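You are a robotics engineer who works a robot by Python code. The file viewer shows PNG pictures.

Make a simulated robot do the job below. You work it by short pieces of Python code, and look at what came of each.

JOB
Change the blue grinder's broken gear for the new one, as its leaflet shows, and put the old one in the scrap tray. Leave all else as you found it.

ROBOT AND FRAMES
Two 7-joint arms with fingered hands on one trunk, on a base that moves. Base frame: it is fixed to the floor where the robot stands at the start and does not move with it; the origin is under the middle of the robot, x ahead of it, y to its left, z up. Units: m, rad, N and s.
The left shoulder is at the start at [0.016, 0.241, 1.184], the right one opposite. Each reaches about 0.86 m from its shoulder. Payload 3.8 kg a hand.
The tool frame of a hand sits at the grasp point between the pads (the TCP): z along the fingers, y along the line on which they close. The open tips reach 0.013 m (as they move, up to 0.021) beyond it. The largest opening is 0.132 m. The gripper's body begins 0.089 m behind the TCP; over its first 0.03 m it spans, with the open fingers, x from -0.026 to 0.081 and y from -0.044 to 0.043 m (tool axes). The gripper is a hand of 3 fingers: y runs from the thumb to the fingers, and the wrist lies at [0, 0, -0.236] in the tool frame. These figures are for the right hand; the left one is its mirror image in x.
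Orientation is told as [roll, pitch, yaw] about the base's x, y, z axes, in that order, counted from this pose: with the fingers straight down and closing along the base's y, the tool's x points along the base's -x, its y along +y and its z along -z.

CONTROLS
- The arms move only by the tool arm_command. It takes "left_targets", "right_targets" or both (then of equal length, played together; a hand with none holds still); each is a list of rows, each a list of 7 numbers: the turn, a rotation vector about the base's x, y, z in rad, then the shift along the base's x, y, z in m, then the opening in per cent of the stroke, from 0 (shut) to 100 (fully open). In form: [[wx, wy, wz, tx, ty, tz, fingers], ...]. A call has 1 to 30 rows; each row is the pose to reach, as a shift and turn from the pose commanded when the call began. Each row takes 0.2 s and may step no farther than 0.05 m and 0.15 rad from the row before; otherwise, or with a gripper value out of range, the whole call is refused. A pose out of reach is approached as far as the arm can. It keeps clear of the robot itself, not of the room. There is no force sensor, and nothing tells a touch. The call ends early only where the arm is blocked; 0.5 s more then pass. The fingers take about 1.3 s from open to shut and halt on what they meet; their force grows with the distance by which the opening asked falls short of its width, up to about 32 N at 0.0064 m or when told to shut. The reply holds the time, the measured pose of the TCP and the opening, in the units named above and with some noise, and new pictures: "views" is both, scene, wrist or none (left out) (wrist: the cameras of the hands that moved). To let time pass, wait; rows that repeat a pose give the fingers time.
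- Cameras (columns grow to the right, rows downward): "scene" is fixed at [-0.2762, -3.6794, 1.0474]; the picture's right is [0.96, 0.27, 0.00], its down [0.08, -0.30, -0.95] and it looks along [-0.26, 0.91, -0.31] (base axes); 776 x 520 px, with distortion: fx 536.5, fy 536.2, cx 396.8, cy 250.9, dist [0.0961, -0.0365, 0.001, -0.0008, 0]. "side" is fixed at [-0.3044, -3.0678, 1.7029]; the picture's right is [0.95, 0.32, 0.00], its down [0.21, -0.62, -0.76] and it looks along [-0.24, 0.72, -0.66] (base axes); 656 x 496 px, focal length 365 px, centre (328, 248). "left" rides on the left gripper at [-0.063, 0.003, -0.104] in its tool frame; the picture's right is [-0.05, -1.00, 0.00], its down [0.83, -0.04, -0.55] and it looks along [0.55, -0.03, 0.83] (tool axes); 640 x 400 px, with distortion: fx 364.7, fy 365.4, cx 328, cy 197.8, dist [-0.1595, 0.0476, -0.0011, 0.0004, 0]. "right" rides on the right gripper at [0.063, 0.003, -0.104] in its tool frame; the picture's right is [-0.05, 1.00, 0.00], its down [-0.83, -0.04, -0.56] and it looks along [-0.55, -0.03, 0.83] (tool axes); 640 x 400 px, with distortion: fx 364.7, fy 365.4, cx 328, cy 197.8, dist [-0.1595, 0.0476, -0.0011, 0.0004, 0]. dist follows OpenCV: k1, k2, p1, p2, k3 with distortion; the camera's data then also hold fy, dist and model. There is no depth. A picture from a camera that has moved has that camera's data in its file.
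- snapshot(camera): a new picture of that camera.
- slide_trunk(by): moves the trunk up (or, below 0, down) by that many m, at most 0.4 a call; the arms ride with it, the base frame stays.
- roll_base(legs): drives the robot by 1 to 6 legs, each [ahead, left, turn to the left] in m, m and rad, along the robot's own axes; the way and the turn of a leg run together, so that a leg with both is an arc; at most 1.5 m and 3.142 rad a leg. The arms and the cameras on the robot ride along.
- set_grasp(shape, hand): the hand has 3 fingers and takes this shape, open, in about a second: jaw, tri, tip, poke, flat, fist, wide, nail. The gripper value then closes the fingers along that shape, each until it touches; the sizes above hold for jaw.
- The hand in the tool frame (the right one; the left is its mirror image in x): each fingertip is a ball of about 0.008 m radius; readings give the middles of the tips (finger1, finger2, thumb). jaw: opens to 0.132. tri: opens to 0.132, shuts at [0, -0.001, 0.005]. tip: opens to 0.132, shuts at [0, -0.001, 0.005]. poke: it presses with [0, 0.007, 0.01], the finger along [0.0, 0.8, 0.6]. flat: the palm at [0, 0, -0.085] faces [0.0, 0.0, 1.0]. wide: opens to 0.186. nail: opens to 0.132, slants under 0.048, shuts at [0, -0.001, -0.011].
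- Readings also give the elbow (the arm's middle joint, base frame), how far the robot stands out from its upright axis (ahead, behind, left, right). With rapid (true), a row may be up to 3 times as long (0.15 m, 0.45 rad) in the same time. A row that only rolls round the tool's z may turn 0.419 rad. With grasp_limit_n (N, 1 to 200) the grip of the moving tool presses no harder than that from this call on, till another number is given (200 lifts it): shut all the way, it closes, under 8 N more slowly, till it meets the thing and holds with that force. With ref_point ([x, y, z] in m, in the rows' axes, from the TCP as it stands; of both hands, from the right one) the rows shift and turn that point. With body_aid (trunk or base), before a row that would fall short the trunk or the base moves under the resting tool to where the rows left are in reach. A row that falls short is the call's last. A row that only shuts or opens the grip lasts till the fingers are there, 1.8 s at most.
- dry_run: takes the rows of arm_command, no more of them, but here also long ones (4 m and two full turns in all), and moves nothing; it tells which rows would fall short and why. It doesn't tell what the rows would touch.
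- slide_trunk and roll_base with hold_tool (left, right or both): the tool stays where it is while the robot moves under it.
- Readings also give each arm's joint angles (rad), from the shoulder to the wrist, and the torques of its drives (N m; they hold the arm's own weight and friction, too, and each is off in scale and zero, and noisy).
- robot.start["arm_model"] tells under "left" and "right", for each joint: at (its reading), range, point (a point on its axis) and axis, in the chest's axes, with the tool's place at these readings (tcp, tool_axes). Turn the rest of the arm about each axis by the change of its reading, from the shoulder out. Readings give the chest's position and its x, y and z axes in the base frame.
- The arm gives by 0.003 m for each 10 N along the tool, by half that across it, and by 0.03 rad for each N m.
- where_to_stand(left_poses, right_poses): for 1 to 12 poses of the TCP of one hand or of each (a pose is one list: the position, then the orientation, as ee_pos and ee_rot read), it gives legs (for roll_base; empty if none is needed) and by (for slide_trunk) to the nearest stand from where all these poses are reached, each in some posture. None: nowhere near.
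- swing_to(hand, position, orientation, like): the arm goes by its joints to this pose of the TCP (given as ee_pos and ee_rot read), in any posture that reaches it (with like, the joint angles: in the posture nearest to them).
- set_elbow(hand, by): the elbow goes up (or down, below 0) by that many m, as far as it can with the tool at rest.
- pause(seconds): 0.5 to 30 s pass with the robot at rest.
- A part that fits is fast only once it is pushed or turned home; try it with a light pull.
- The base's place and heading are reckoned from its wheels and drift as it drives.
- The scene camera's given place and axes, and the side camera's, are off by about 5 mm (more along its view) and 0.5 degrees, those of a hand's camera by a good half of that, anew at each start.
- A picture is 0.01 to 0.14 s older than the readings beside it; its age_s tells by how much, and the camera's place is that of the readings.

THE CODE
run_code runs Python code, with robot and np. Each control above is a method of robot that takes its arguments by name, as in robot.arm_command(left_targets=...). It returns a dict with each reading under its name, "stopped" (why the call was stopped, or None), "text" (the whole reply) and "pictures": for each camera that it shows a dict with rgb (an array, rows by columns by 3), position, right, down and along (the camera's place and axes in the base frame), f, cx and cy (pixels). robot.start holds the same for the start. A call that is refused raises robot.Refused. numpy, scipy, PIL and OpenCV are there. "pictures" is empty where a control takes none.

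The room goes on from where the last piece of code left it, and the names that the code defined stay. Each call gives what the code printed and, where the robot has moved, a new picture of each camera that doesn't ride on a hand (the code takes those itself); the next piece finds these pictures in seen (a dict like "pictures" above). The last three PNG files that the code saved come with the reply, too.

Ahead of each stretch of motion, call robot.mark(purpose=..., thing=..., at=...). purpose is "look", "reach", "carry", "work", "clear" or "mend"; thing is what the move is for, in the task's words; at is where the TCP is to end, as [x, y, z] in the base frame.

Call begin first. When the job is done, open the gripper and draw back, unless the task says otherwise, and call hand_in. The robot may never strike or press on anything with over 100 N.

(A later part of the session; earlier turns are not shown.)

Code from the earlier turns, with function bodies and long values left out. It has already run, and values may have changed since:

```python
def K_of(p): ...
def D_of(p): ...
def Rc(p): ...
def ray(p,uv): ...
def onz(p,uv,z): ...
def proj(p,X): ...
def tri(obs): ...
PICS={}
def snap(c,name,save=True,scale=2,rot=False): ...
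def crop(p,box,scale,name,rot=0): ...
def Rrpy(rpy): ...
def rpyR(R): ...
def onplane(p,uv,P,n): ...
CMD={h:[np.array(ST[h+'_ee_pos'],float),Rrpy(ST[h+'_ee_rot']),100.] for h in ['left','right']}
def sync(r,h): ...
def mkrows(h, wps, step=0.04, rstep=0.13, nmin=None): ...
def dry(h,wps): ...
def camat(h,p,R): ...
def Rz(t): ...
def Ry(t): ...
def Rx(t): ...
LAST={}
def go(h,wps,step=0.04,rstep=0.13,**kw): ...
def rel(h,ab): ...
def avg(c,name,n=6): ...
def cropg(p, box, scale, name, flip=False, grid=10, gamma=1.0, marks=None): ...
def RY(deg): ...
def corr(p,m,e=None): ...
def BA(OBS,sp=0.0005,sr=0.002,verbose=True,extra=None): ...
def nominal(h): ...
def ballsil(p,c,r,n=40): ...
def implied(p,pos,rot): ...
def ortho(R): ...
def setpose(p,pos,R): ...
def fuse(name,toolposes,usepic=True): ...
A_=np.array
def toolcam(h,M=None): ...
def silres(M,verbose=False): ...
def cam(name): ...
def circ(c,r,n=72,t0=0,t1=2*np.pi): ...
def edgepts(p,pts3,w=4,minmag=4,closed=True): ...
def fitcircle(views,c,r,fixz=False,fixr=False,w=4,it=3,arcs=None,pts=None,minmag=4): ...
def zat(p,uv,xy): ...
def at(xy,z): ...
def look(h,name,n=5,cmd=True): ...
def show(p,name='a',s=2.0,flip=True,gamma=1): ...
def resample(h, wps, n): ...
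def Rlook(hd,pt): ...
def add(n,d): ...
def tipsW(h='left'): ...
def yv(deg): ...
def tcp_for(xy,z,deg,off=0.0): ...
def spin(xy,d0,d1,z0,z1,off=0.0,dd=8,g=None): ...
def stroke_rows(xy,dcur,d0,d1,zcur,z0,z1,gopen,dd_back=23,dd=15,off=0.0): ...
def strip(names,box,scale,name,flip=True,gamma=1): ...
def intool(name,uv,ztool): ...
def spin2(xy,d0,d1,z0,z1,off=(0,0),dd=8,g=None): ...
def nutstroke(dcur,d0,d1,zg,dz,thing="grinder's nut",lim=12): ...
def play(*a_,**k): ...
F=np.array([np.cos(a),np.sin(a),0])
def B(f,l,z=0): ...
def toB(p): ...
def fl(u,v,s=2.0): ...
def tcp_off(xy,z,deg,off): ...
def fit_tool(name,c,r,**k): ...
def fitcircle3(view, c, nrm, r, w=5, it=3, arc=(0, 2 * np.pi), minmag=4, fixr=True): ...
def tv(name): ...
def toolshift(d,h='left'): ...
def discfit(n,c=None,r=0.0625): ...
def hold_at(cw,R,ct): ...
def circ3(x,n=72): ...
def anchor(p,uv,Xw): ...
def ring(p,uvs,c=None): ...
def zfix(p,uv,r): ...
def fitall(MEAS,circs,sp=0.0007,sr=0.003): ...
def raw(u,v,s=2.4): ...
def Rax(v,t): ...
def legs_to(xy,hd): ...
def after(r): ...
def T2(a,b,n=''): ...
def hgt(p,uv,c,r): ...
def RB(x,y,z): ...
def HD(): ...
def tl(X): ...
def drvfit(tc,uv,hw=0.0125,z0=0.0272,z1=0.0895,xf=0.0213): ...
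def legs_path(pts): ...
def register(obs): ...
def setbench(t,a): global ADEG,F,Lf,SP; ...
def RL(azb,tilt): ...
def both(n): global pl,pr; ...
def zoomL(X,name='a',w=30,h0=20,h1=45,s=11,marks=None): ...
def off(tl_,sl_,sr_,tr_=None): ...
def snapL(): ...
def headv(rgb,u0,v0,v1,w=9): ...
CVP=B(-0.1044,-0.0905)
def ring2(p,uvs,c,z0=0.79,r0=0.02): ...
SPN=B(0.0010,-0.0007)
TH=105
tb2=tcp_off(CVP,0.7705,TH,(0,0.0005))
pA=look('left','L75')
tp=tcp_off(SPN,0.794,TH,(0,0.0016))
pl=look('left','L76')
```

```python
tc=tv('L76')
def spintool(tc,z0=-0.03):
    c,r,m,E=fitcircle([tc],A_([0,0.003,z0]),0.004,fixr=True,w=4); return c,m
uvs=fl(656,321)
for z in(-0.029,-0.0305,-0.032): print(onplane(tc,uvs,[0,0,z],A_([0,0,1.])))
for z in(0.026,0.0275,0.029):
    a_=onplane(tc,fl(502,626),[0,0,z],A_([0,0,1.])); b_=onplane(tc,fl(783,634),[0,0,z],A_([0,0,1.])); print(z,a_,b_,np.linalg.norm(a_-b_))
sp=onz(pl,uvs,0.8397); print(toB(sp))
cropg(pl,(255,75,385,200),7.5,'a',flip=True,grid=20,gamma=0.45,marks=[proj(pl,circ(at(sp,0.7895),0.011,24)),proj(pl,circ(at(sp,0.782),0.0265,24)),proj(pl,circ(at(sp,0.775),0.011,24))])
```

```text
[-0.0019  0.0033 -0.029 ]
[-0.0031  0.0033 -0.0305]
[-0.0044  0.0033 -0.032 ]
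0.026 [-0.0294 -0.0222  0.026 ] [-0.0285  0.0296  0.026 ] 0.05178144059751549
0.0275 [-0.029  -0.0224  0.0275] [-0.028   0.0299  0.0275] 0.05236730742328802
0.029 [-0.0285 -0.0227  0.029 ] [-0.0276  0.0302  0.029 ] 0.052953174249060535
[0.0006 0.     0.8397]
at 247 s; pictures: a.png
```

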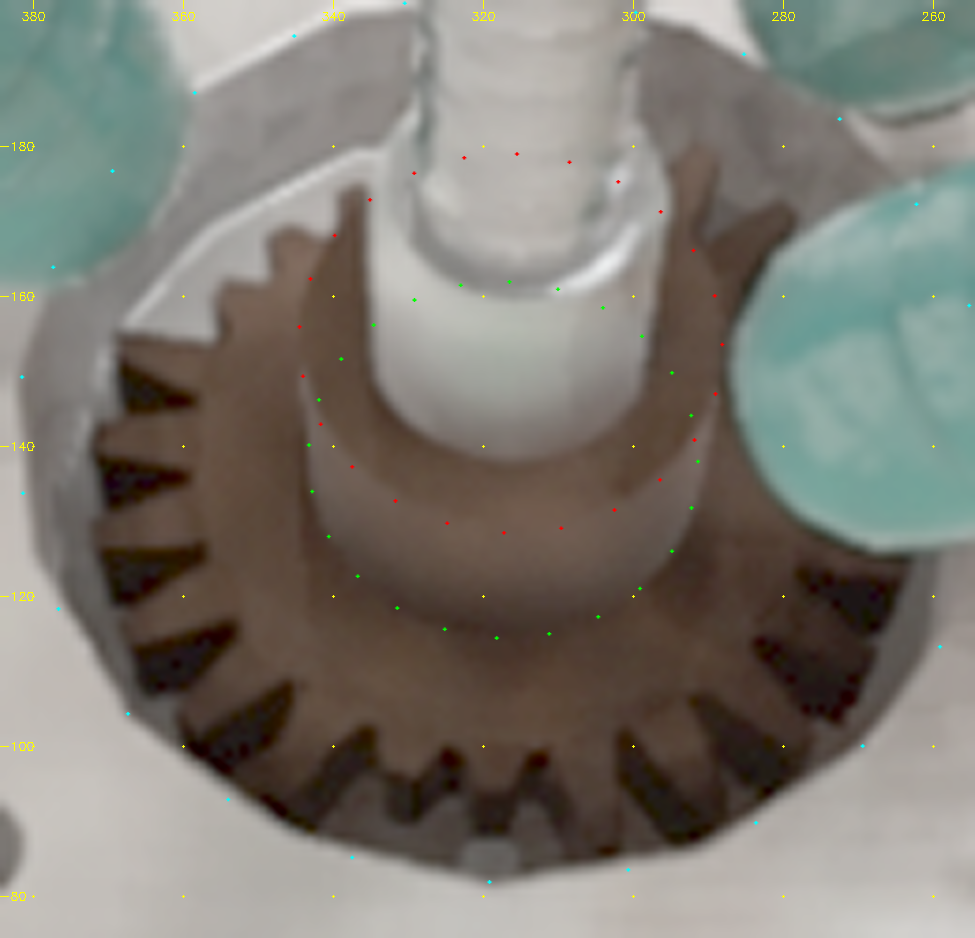

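```python
for n,r0,z0 in[('L72',0.0132,0.003),('L73',0.0132,0.003),('L74',0.0132,0.003),('L75',0.0132,0.003),('L67',0.0076,0),('L68',0.0076,0),('L69',0.0076,0),('L47',0.00695,0),('L48',0.00695,0),('L56',0.00695,0)]:
    c,r,m,E=fitcircle([tv(n)],A_([0,0.001,z0]),r0,fixr=True,w=6,it=4); print(n,np.round(c*1000,1),round(m,2))
```

```text
L72 [0.3 0.7 2.1] 0.06
L73 [0.9 0.2 3.4] 0.11
L74 [1.2 0.2 3.1] 0.07
L75 [ 1.3 -0.2  2.8] 0.03
L67 [-0.7  1.8 -0.4] 0.08
L68 [0.9 1.7 2.2] 0.09
L69 [0.6 1.6 1.8] 0.02
L47 [-2.4  2.4 -4. ] 0.02
L48 [-1.6  2.7 -3.4] 0.05
L56 [-2.1  2.2 -4. ] 0.03
at 247 s; pictures: none, as the robot has not moved
```

```python
tp=tp+RY(TH)@A_([-0.0015,0.0009,0])
go('left',[(at(tp,0.80),None,17,2),(at(tp,0.7945),None,16,2)])
pl=look('left','L77'); tc=tv('L77'); print(LAST['left_fingertips'])
show(pl,'a',2.0,gamma=0.7)
```

```text
left t 248.7 pos [0.4989 0.3612 0.7953] rot [0.    0.002 1.831] err mm [ 2.  -2.1  0.8] rerr [-0.002 -0.001 -0.002] w 0.0229 
  q [1.377, 0.33, -1.344, 1.211, -1.82, 1.379, 0.431] 
  tau [15.43, 4.07, 7.05, 1.12, -0.06, -0.06, -0.24]
[[-0.0117, 0.019, 0.0044], [0.0121, 0.0178, 0.0044], [-0.0009, -0.0203, 0.0035]]
at 249 s; pictures: scene, side, a.png
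```

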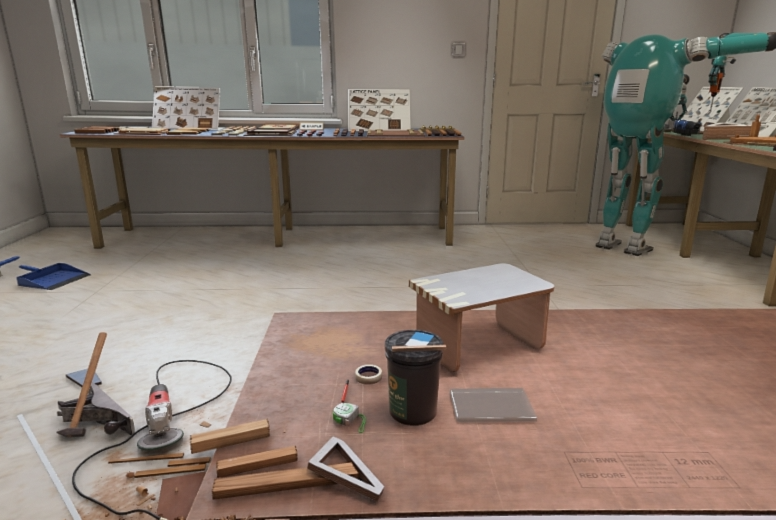

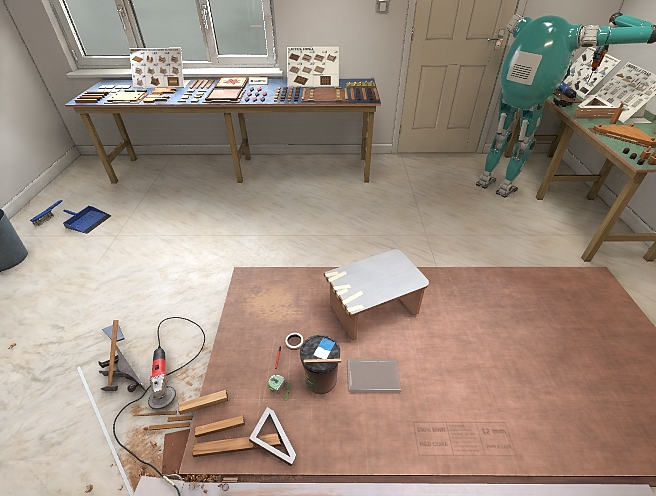

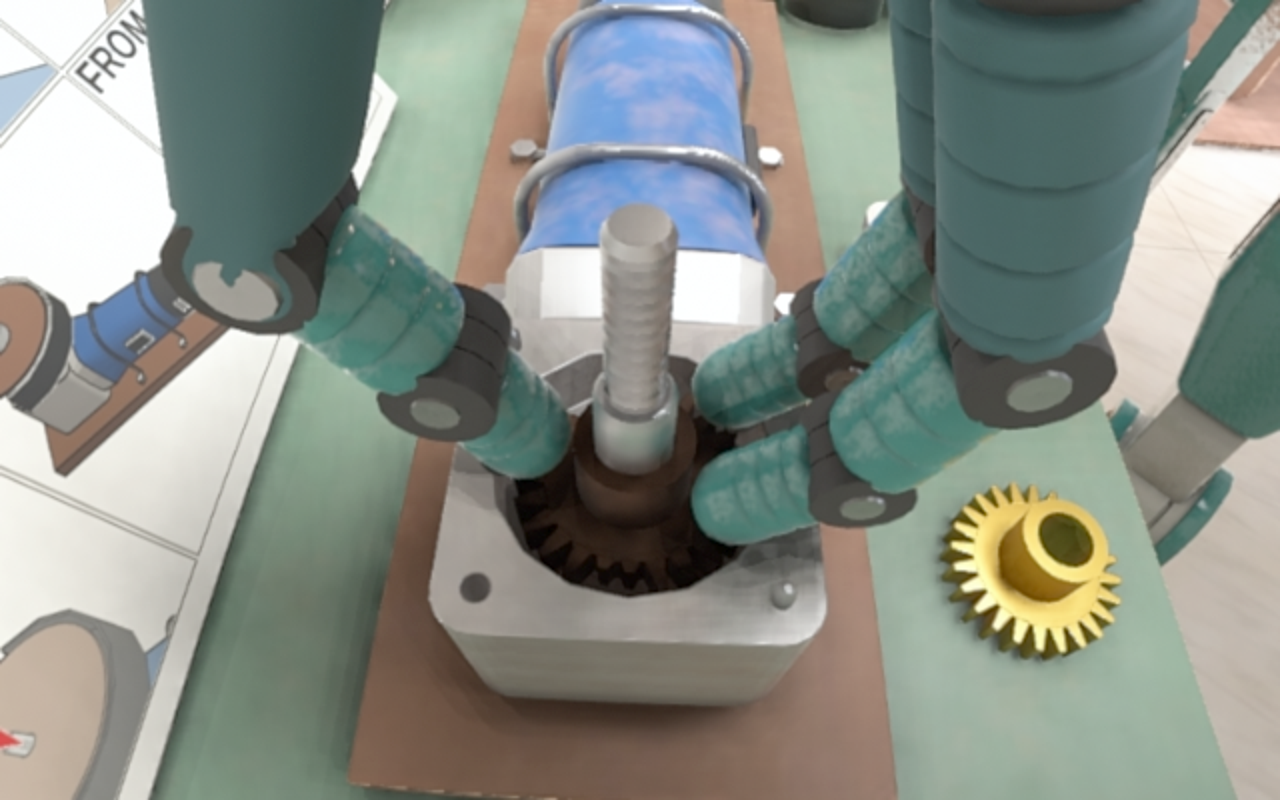

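```python
go('left',[(at(tp,0.7922),None,12,1),(None,None,0,1),(None,None,0,3)],grasp_limit_n=10)
print(LAST['left_fingertips'])
pA=look('left','L78'); show(pA,'a',2.0,gamma=0.7)
```

```text
left t 250.2 pos [0.4969 0.3606 0.7924] rot [0.    0.001 1.828] err mm [-0.  -2.7  0.2] rerr [-0.001 -0.    -0.005] w 0.0165 
  q [1.374, 0.33, -1.347, 1.21, -1.824, 1.375, 0.429] 
  tau [15.87, 3.99, 7.57, 1.09, 0.02, 0.12, -0.21]
[[-0.0125, 0.0133, 0.0043], [0.0125, 0.013, 0.0052], [0.0003, -0.0183, 0.0027]]
at 250 s; pictures: scene, side, a.png
```

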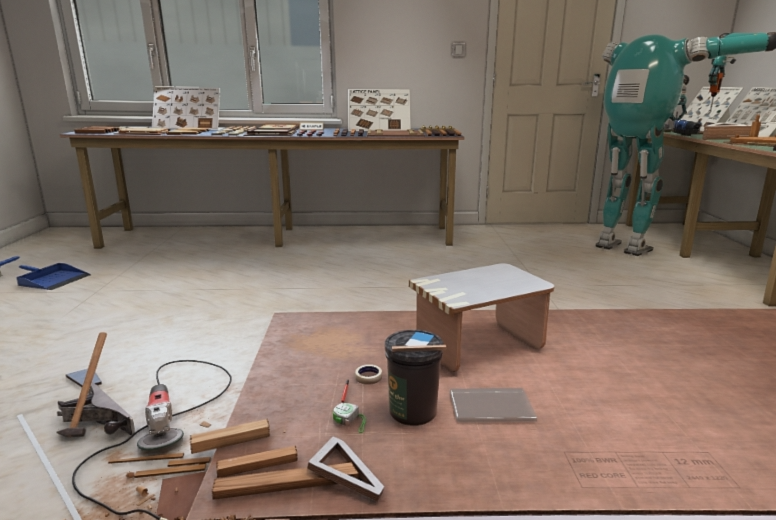

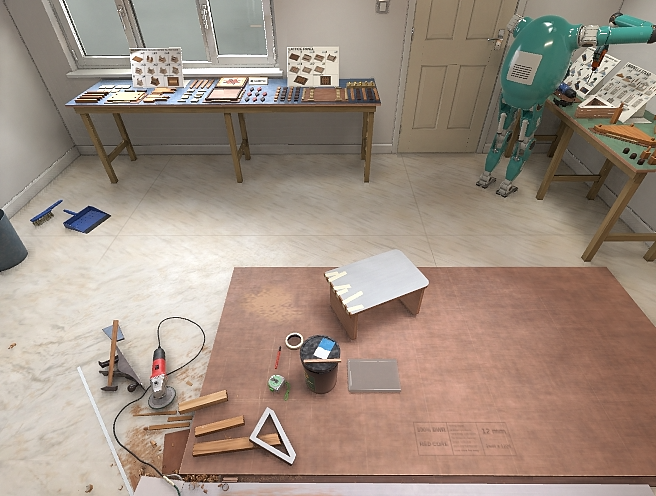

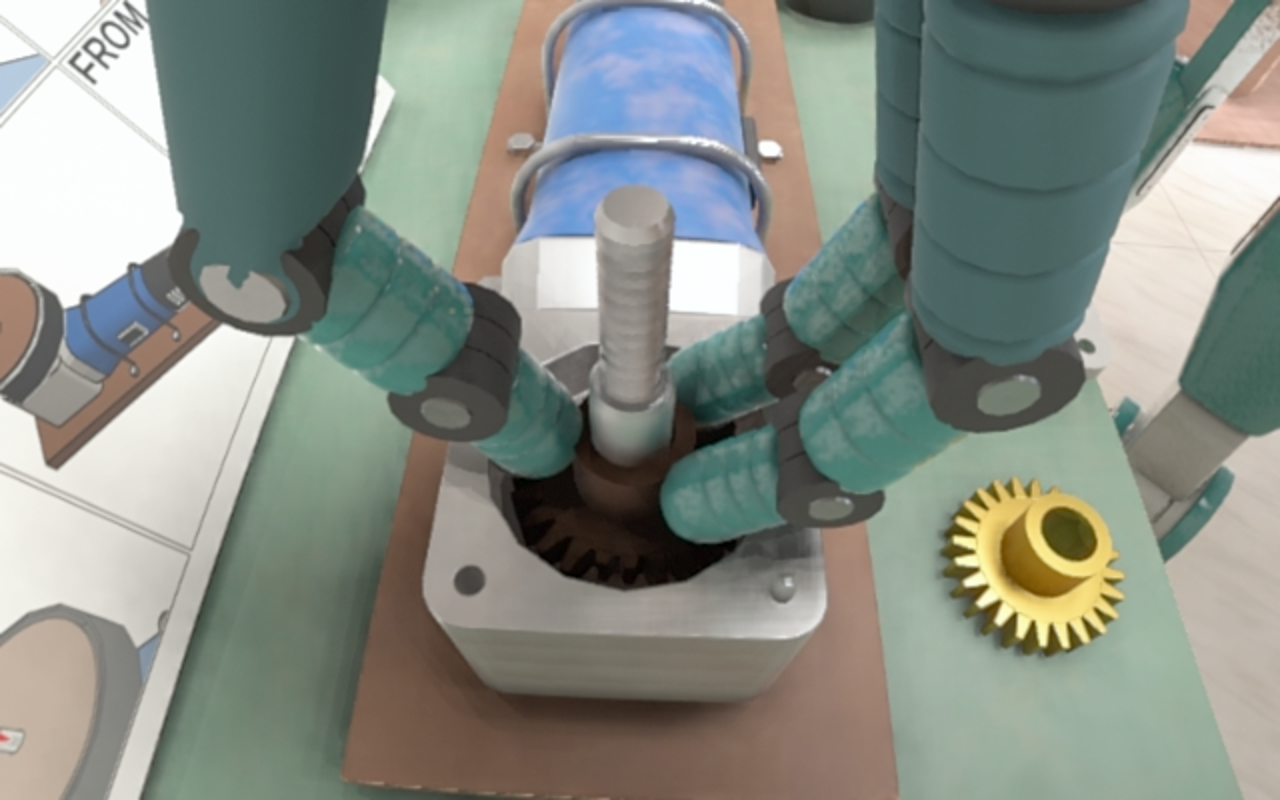

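```python
GEARGRIP=[CMD['left'][0].copy(),CMD['left'][1].copy()]
OGP=B(-0.108,0.075)
robot.mark(purpose='carry',thing="broken gear",at=list(map(float,at(OGP,0.748))))
go('left',[(at(tp,0.7955),None,0,1),(at(tp,0.812),None,0,3)])
print(LAST['left_fingertips'])
pA=look('left','L79'); show(pA,'a',2.0,gamma=0.7)
```

```text
left t 251.5 pos [0.497  0.3629 0.8115] rot [0.    0.003 1.828] err mm [ 0.1 -0.4 -0.5] rerr [-0.003 -0.001 -0.005] w 0.0143 
  q [1.4, 0.353, -1.33, 1.246, -1.803, 1.405, 0.443] 
  tau [16.05, 4.51, 7.65, 0.43, -0.01, 0.25, -0.19]
[[-0.0114, 0.0107, 0.004], [0.0125, 0.013, 0.0052], [0.0002, -0.0166, 0.0038]]
at 252 s; pictures: scene, side, a.png
```

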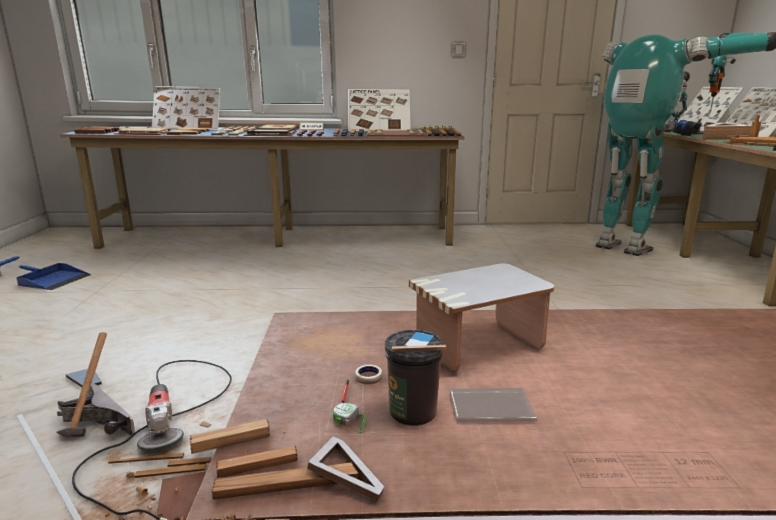

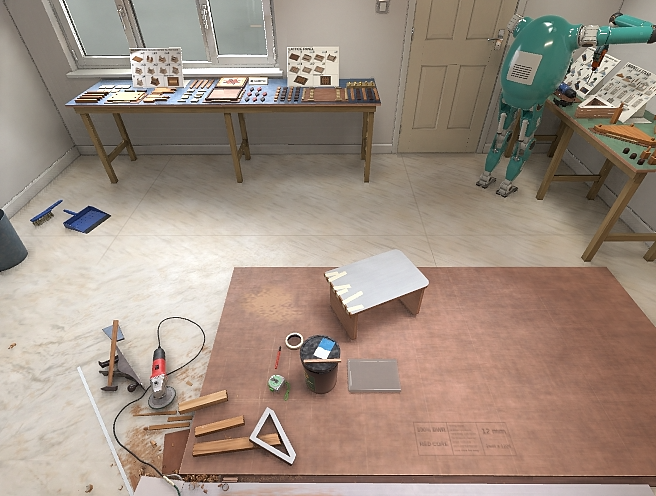

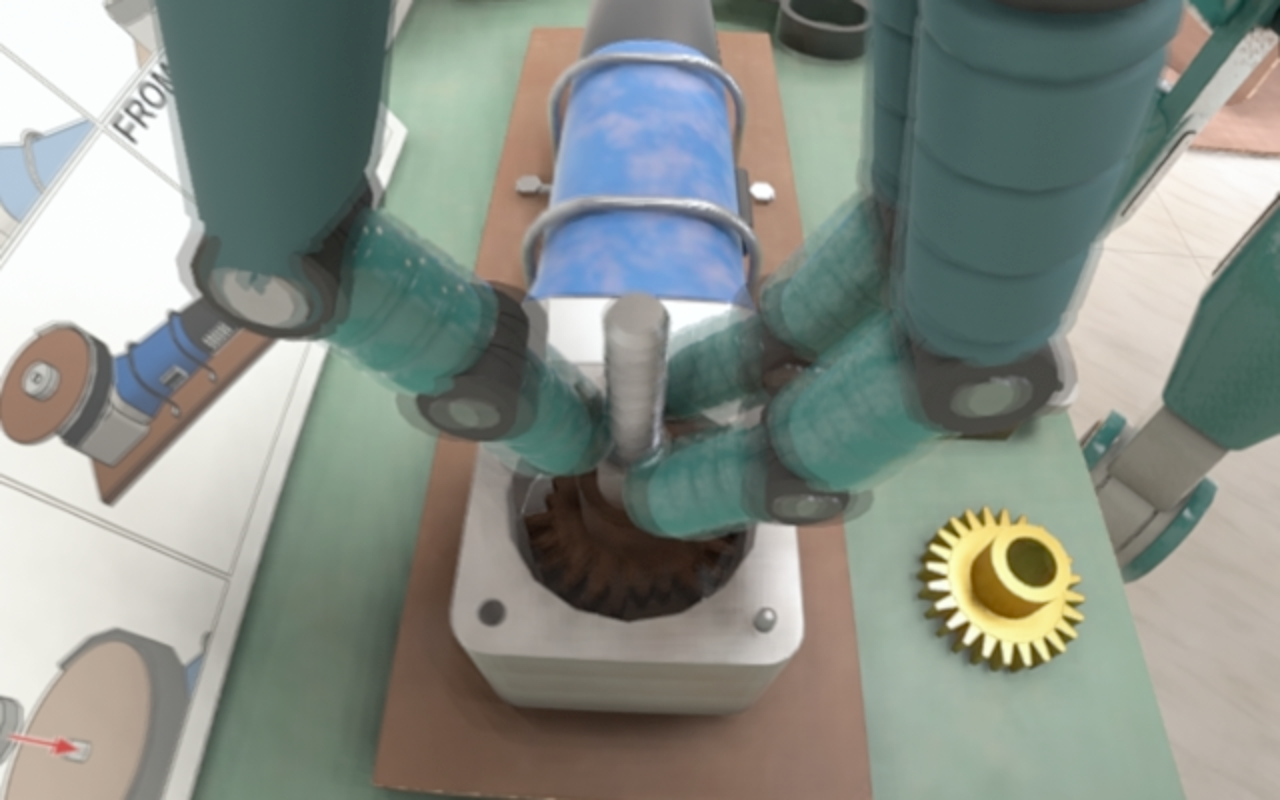

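```python
pA=look('left','L80'); show(pA,'a',2.0,gamma=0.6)
r=robot.snapshot(camera='left'); print({k:r[k] for k in r if k.startswith('left_') })
tc=tv('L78'); cropg(tc,(255,110,385,230),7.5,'b',flip=True,grid=20,gamma=0.45,marks=[proj(tc,circ(A_([0,0.0005,0.003]),0.011,24)),proj(tc,circ(A_([0,0.0005,0.006]),0.011,24))])
```

```text
{}
at 252 s; pictures: a.png, b.png
```

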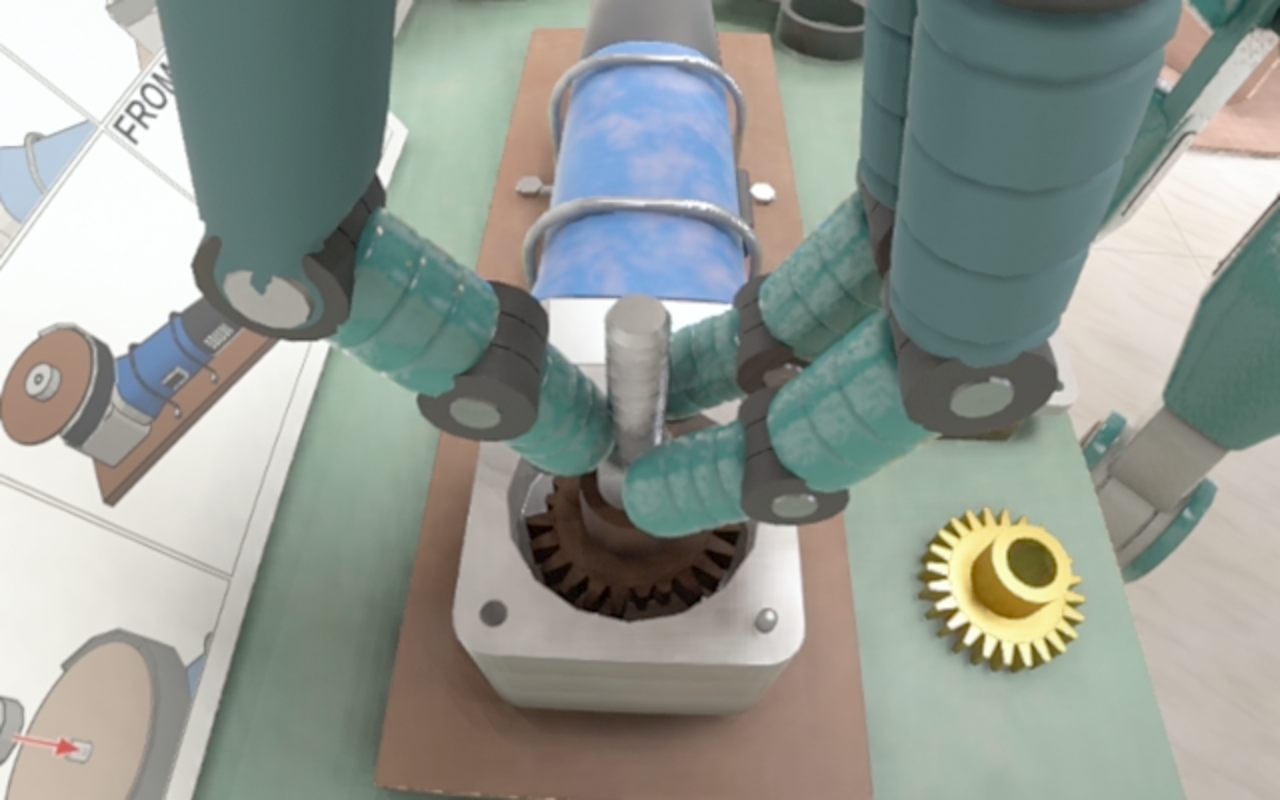

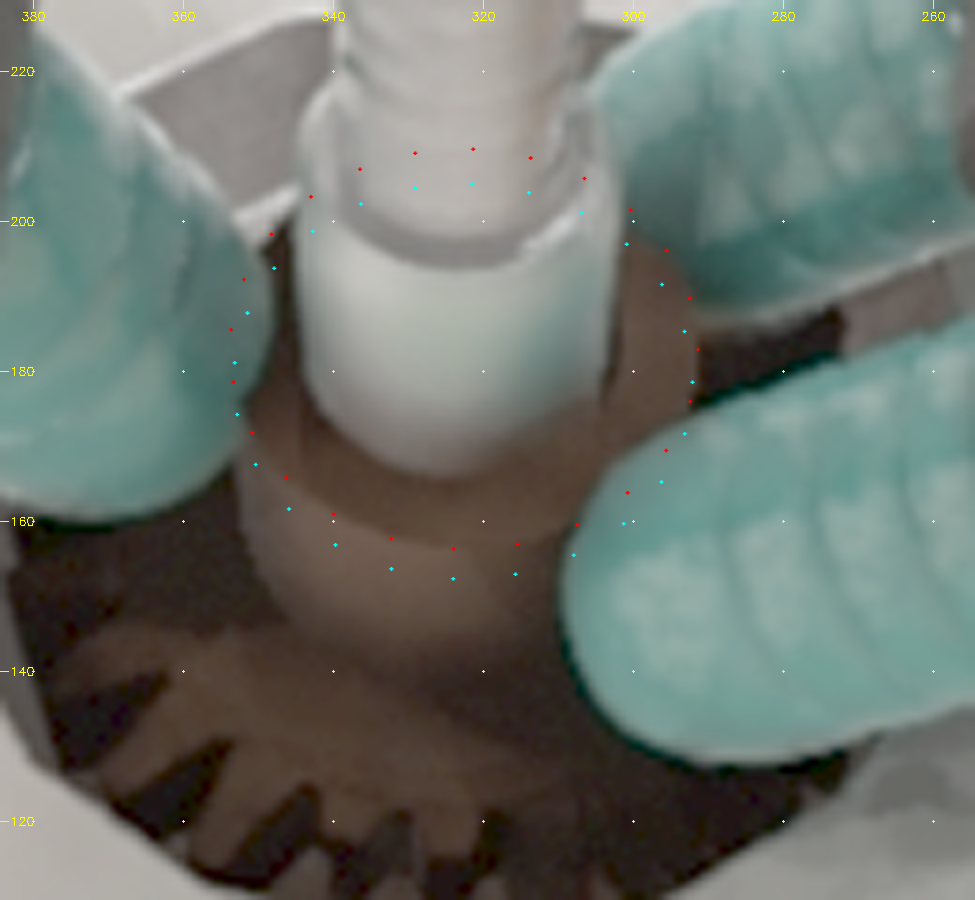

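```python
tc=tv('L78')
def P0(u,x): return np.round(onplane(tc,fl(*u),[x,0,0],A_([1.,0,0]))*1000,1)
print('thumb joint cap',P0((445,411),-0.0095),'tip',proj(tc,LAST['left_fingertips'][2]),[ (639-proj(tc,t)[0][0])*2 for t in PICS['L78']['tips']],[ (399-proj(tc,t)[0][1])*2 for t in PICS['L78']['tips']])
print('finger joint cap',P0((829,510),-0.0215))
t=A_(PICS['L78']['tips'])
def sph(c,r):
    o=tc['position']; n=(c-o)/np.linalg.norm(c-o); a=np.cross(n,[0,1,0]); a/=np.linalg.norm(a); b=np.cross(n,a); th=np.linspace(0,2*np.pi,40)
    return proj(tc,c+r*(np.outer(np.cos(th),a)+np.outer(np.sin(th),b)))
cropg(tc,(190,110,460,260),4.5,'a',flip=True,grid=20,gamma=0.6,marks=[sph(t[0],0.008),sph(t[1],0.008),sph(t[2],0.008)])
```

```text
thumb joint cap [ -9.5 -27.7 -15.5] tip [[370.5327 185.5572]] [np.float64(705.3700973329888), np.float64(701.663115577649), np.float64(526.8968138844818)] [np.float64(499.99776736163324), np.float64(381.9065658195899), np.float64(422.7111092028854)]
finger joint cap [-21.5  29.4 -12.3]
at 252 s; pictures: a.png
```

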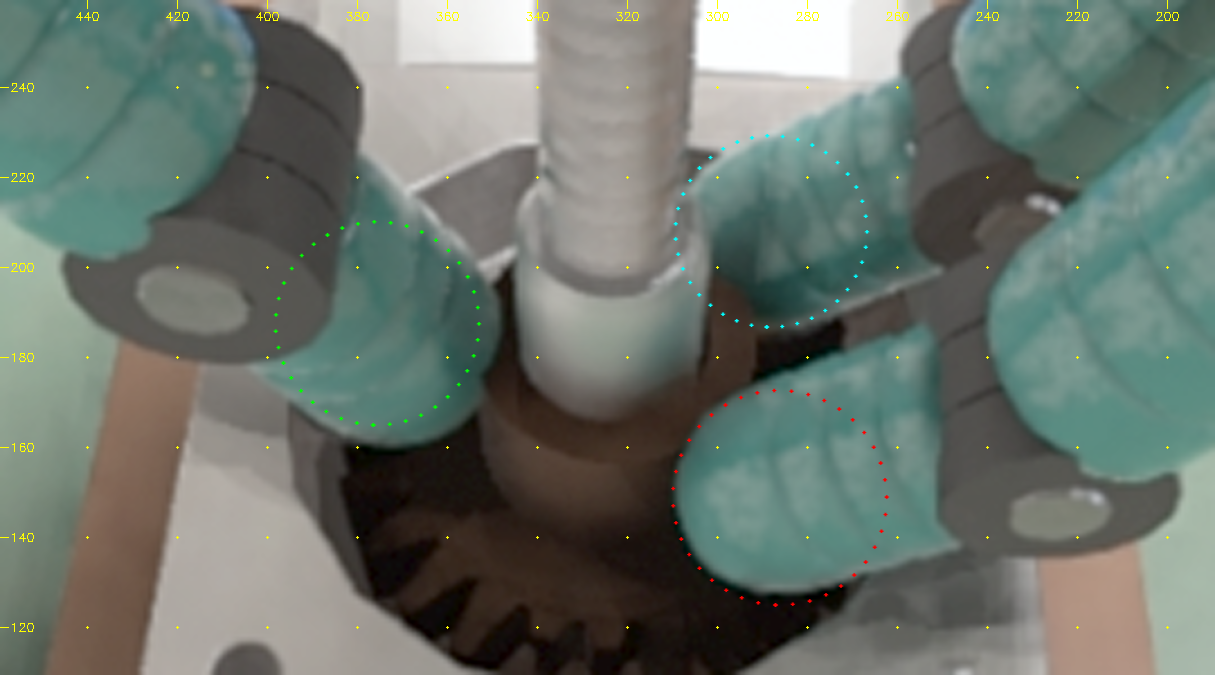

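```python
robot.mark(purpose='mend',thing="broken gear",at=list(map(float,at(tp,0.789))))
go('left',[(None,None,15,1),(at(tp,0.7945),None,15,2),(at(tp,0.7888),None,12.5,2)])
print(LAST['left_fingertips'])
go('left',[(None,None,0,1),(None,None,0,2)],grasp_limit_n=15)
print(LAST['left_fingertips'])
pA=look('left','L81'); tc=tv('L81'); t=A_(PICS['L81']['tips'])
cropg(tc,(225,100,420,260),5.5,'a',flip=True,grid=20,gamma=0.5,marks=[proj(tc,circ(A_([0,0.0005,0.0]),0.011,24)),proj(tc,circ(A_([0,0.0005,0.003]),0.011,24))])
```

```text
left t 253.9 pos [0.4992 0.3614 0.7893] rot [0.    0.003 1.828] err mm [ 2.3 -1.9  0.5] rerr [-0.003 -0.001 -0.005] w 0.0164 
  q [1.372, 0.325, -1.349, 1.197, -1.824, 1.368, 0.422] 
  tau [14.33, 4.71, 5.89, 1.47, 0.17, 0.35, -0.18]
[[-0.012, 0.0132, 0.004], [0.0118, 0.0141, 0.0033], [0.0002, -0.0147, 0.0035]]
left t 254.7 pos [0.4991 0.3613 0.7894] rot [0.    0.001 1.828] err mm [ 2.2 -2.   0.6] rerr [-0.001 -0.    -0.005] w 0.0144 
  q [1.374, 0.326, -1.349, 1.199, -1.824, 1.37, 0.424] 
  tau [14.14, 4.9, 5.54, 1.65, 0.34, 0.63, -0.17]
[[-0.0117, 0.0121, 0.0041], [0.0121, 0.0124, 0.0035], [0.0002, -0.0147, 0.0035]]
at 255 s; pictures: scene, side, a.png
```

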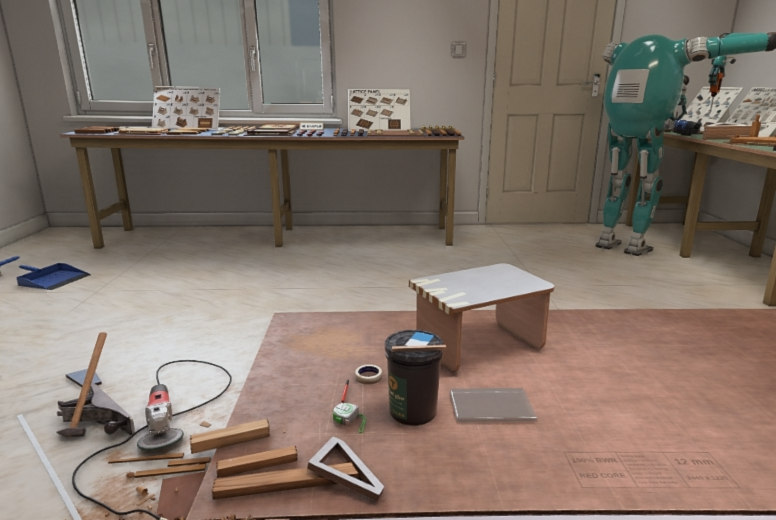

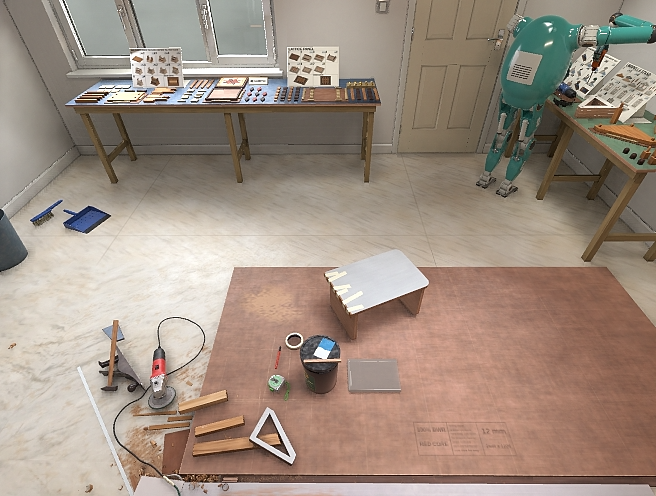

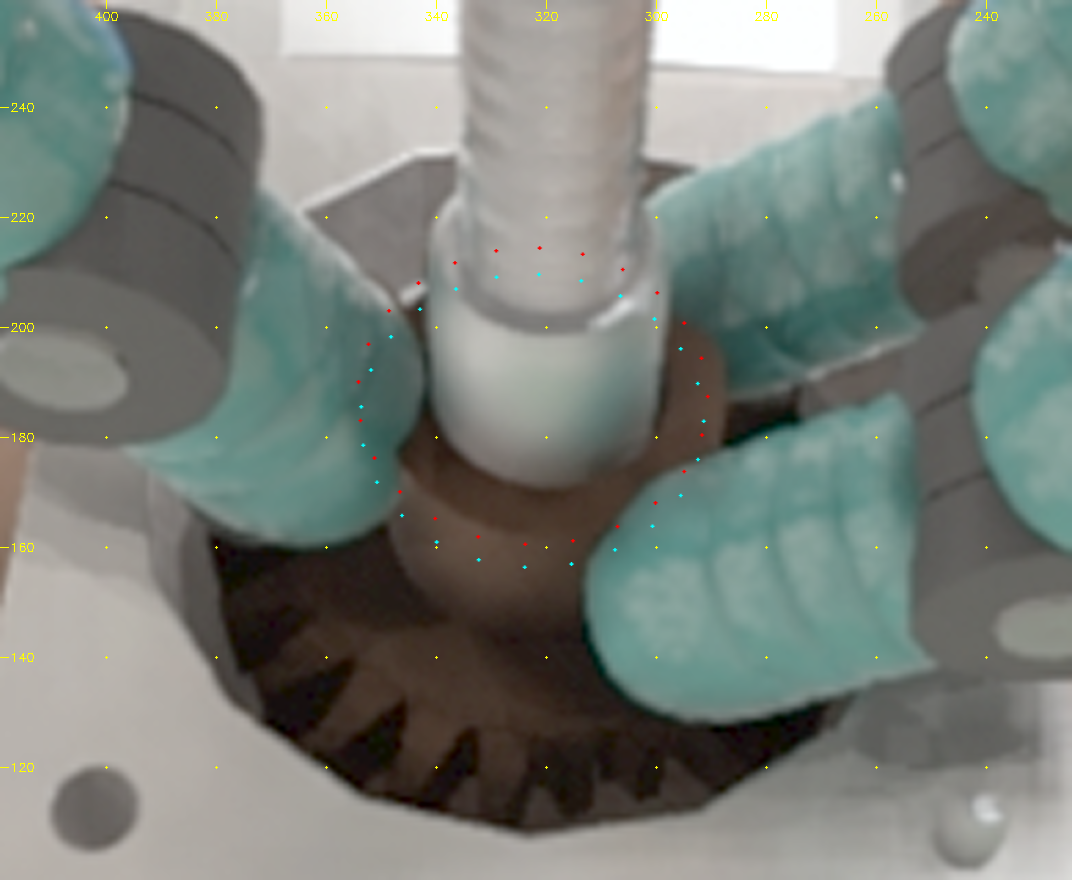

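```python
GEARGRIP=[CMD['left'][0].copy(),CMD['left'][1].copy()]
robot.mark(purpose='carry',thing="broken gear",at=list(map(float,at(OGP,0.745))))
go('left',[(at(tp,0.792),None,0,1),(at(tp,0.81),None,0,3),(at(tp,0.83),None,0,2)])
print(LAST['left_fingertips'])
pA=look('left','L82'); show(pA,'a',2.0,gamma=0.7)
```

```text
left t 256.4 pos [0.4959 0.363  0.8287] rot [-0.001  0.001  1.828] err mm [-1.  -0.3 -1.3] rerr [-0.001 -0.001 -0.005] w 0.0132 
  q [1.421, 0.374, -1.319, 1.281, -1.787, 1.428, 0.459] 
  tau [15.69, 4.61, 6.96, 0.98, 0.4, 0.62, -0.22]
[[-0.0116, 0.0122, 0.0042], [0.0122, 0.0122, 0.0053], [0.0003, -0.0148, 0.0041]]
at 256 s; pictures: scene, side, a.png
```

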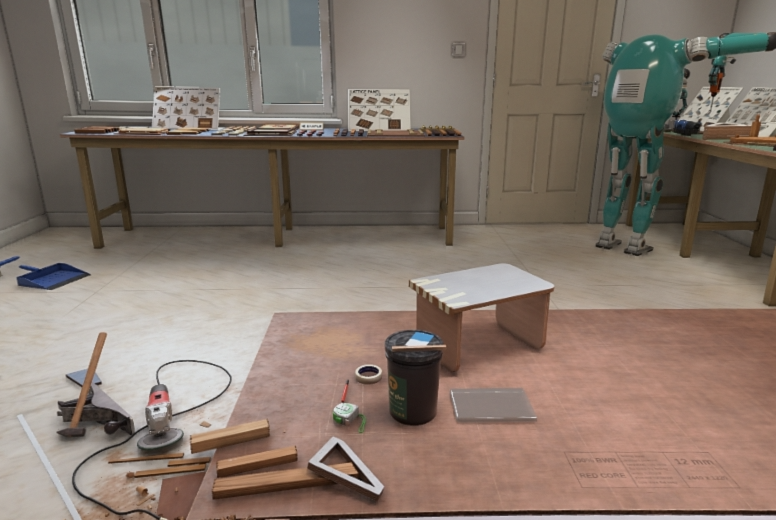

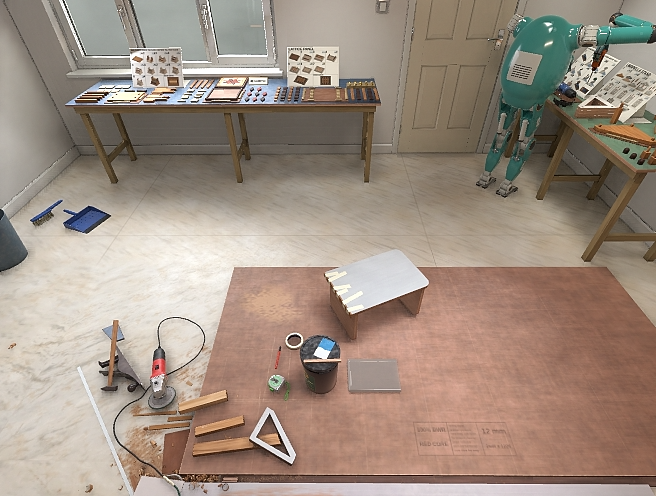

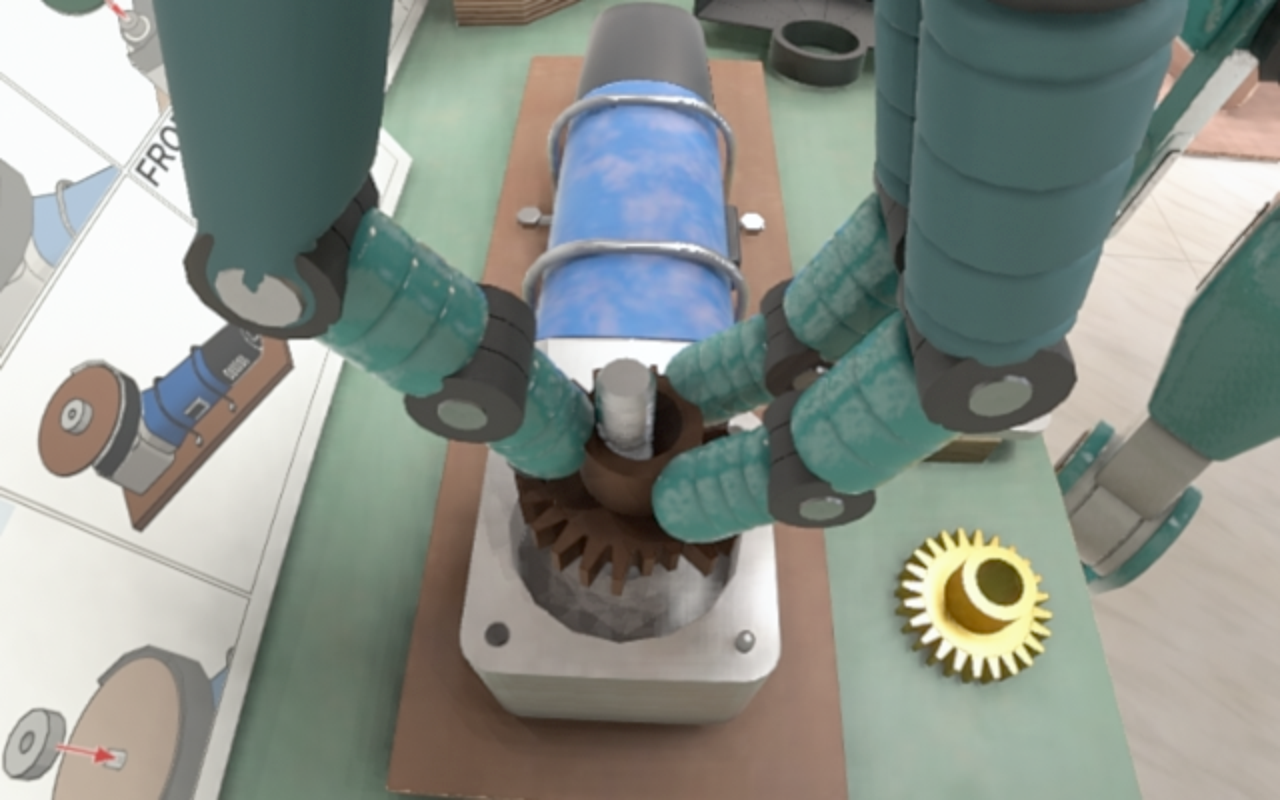

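```python
tp2=tp+0.002*F
to=tcp_off(OGP,0.7445,TH,(0,0.002))
go('left',[(at(tp2,0.845),None,0,2),(at(tp2,0.873),None,0,1),(at(tp2*0.7+to*0.3,0.876),None,0,1),(at(tp2*0.2+to*0.8,0.83),None,0,2),(at(to,0.78),None,0,2),(at(to,0.753),None,0,1),(at(to,0.7445),None,0,2)])
pA=look('left','L83'); show(pA,'a',2.0,gamma=0.8)
```

```text
left t 259.0 pos [0.3732 0.4042 0.7452] rot [-0.001  0.002  1.832] err mm [-0.  -1.5  0.7] rerr [-0.002 -0.001 -0.001] w 0.0139 
  q [1.196, 0.667, -1.379, 1.541, -1.909, 1.283, 0.422] 
  tau [14.21, 4.94, 7.86, 1.67, -0.04, -0.05, -0.23]
at 259 s; pictures: scene, side, a.png
```

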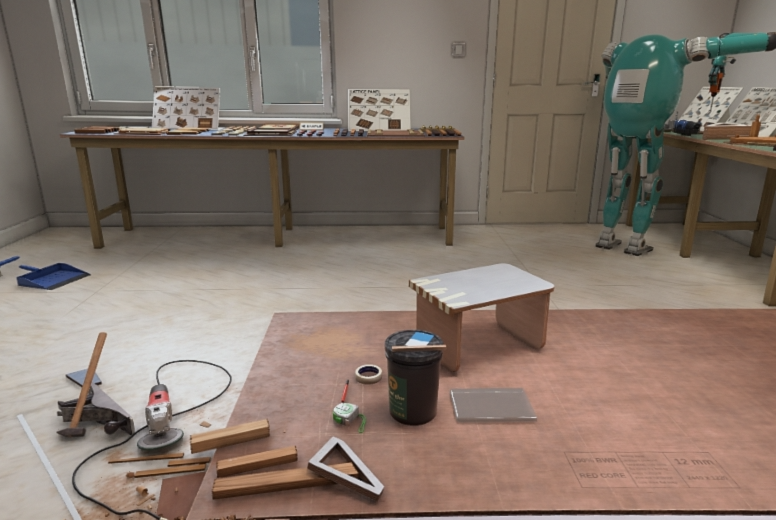

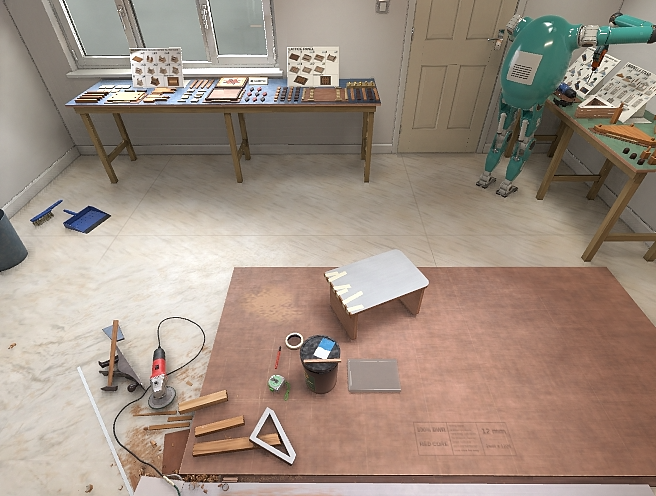

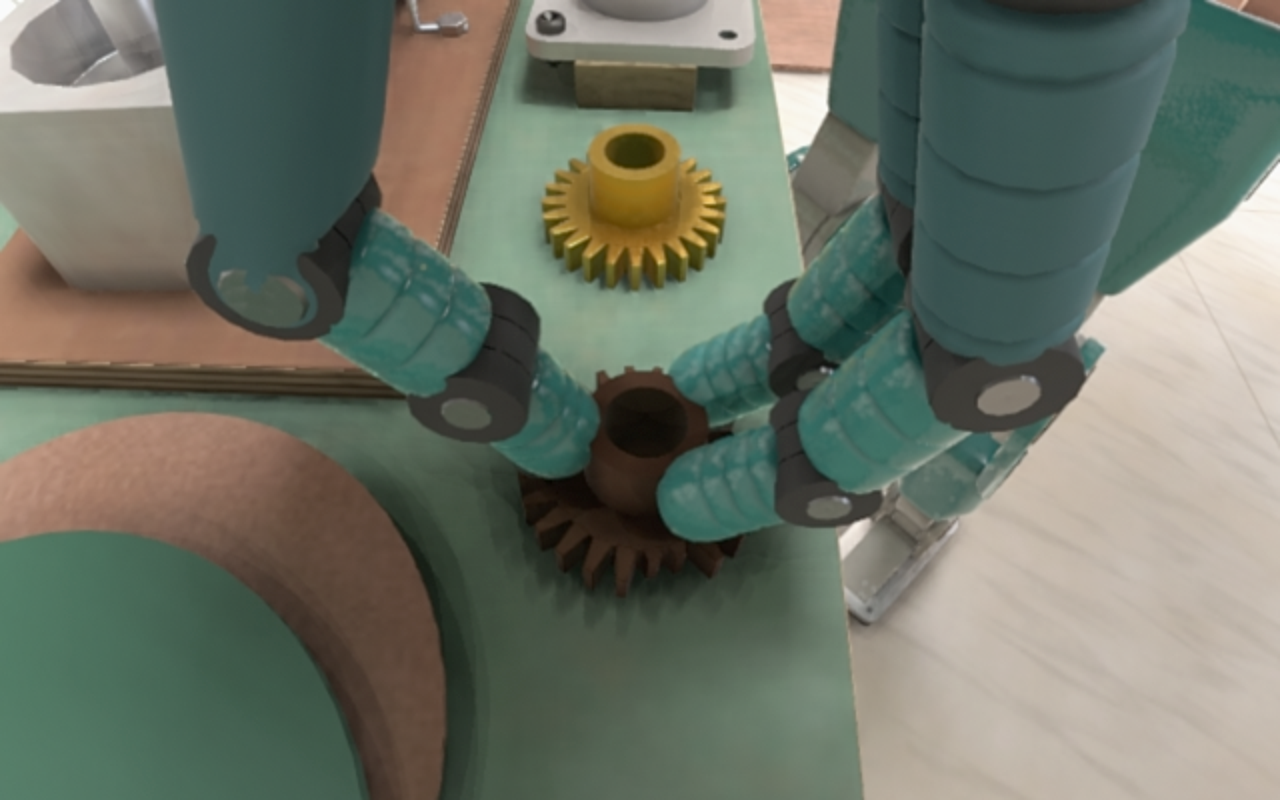

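```python
OLDPARK=[CMD['left'][0].copy(),CMD['left'][1].copy()]
g=onz(pA,fl(634.5,150),0.7443); g2=onz(cam('L82'),fl(1001,582),0.7443); print(toB(g),toB(g2))
GN=(g+g2)/2; tg=tcp_off(GN,0.7448,TH,(0,0.0018))
robot.mark(purpose='clear',thing="broken gear",at=list(map(float,at(to,0.77))))
go('left',[(at(to,0.745),None,24,1)],quiet=True)
robot.mark(purpose='reach',thing="new gear",at=list(map(float,tg)))
go('left',[(at(to,0.772),None,28,1),(at(to*0.5+tg*0.5,0.778),None,28,1),(at(tg,0.772),None,28,1),(at(tg,0.752),None,26,1),(tg,None,24,2)])
pA=look('left','L84'); show(pA,'a',2.0)
c,r,m,E=fitcircle([tv('L84')],A_([0,0.001,0]),0.0068,fixz=True,w=6,it=4); print(np.round(c*1000,1),r,m)
```

```text
[-0.1049 -0.0027  0.7443] [-0.1055 -0.0029  0.7443]
left t 261.8 pos [0.397  0.3315 0.7452] rot [0.001 0.002 1.828] err mm [0.3 0.  0.4] rerr [-0.002  0.    -0.005] w 0.031 
  q [1.199, 0.559, -1.408, 1.641, -1.981, 1.333, 0.63] 
  tau [13.35, 4.56, 7.4, 2.76, 0.01, -0.03, -0.18]
[0.1 1.2 0. ] 0.007294282161750467 0.01966860555402926
at 262 s; pictures: scene, side, a.png
```

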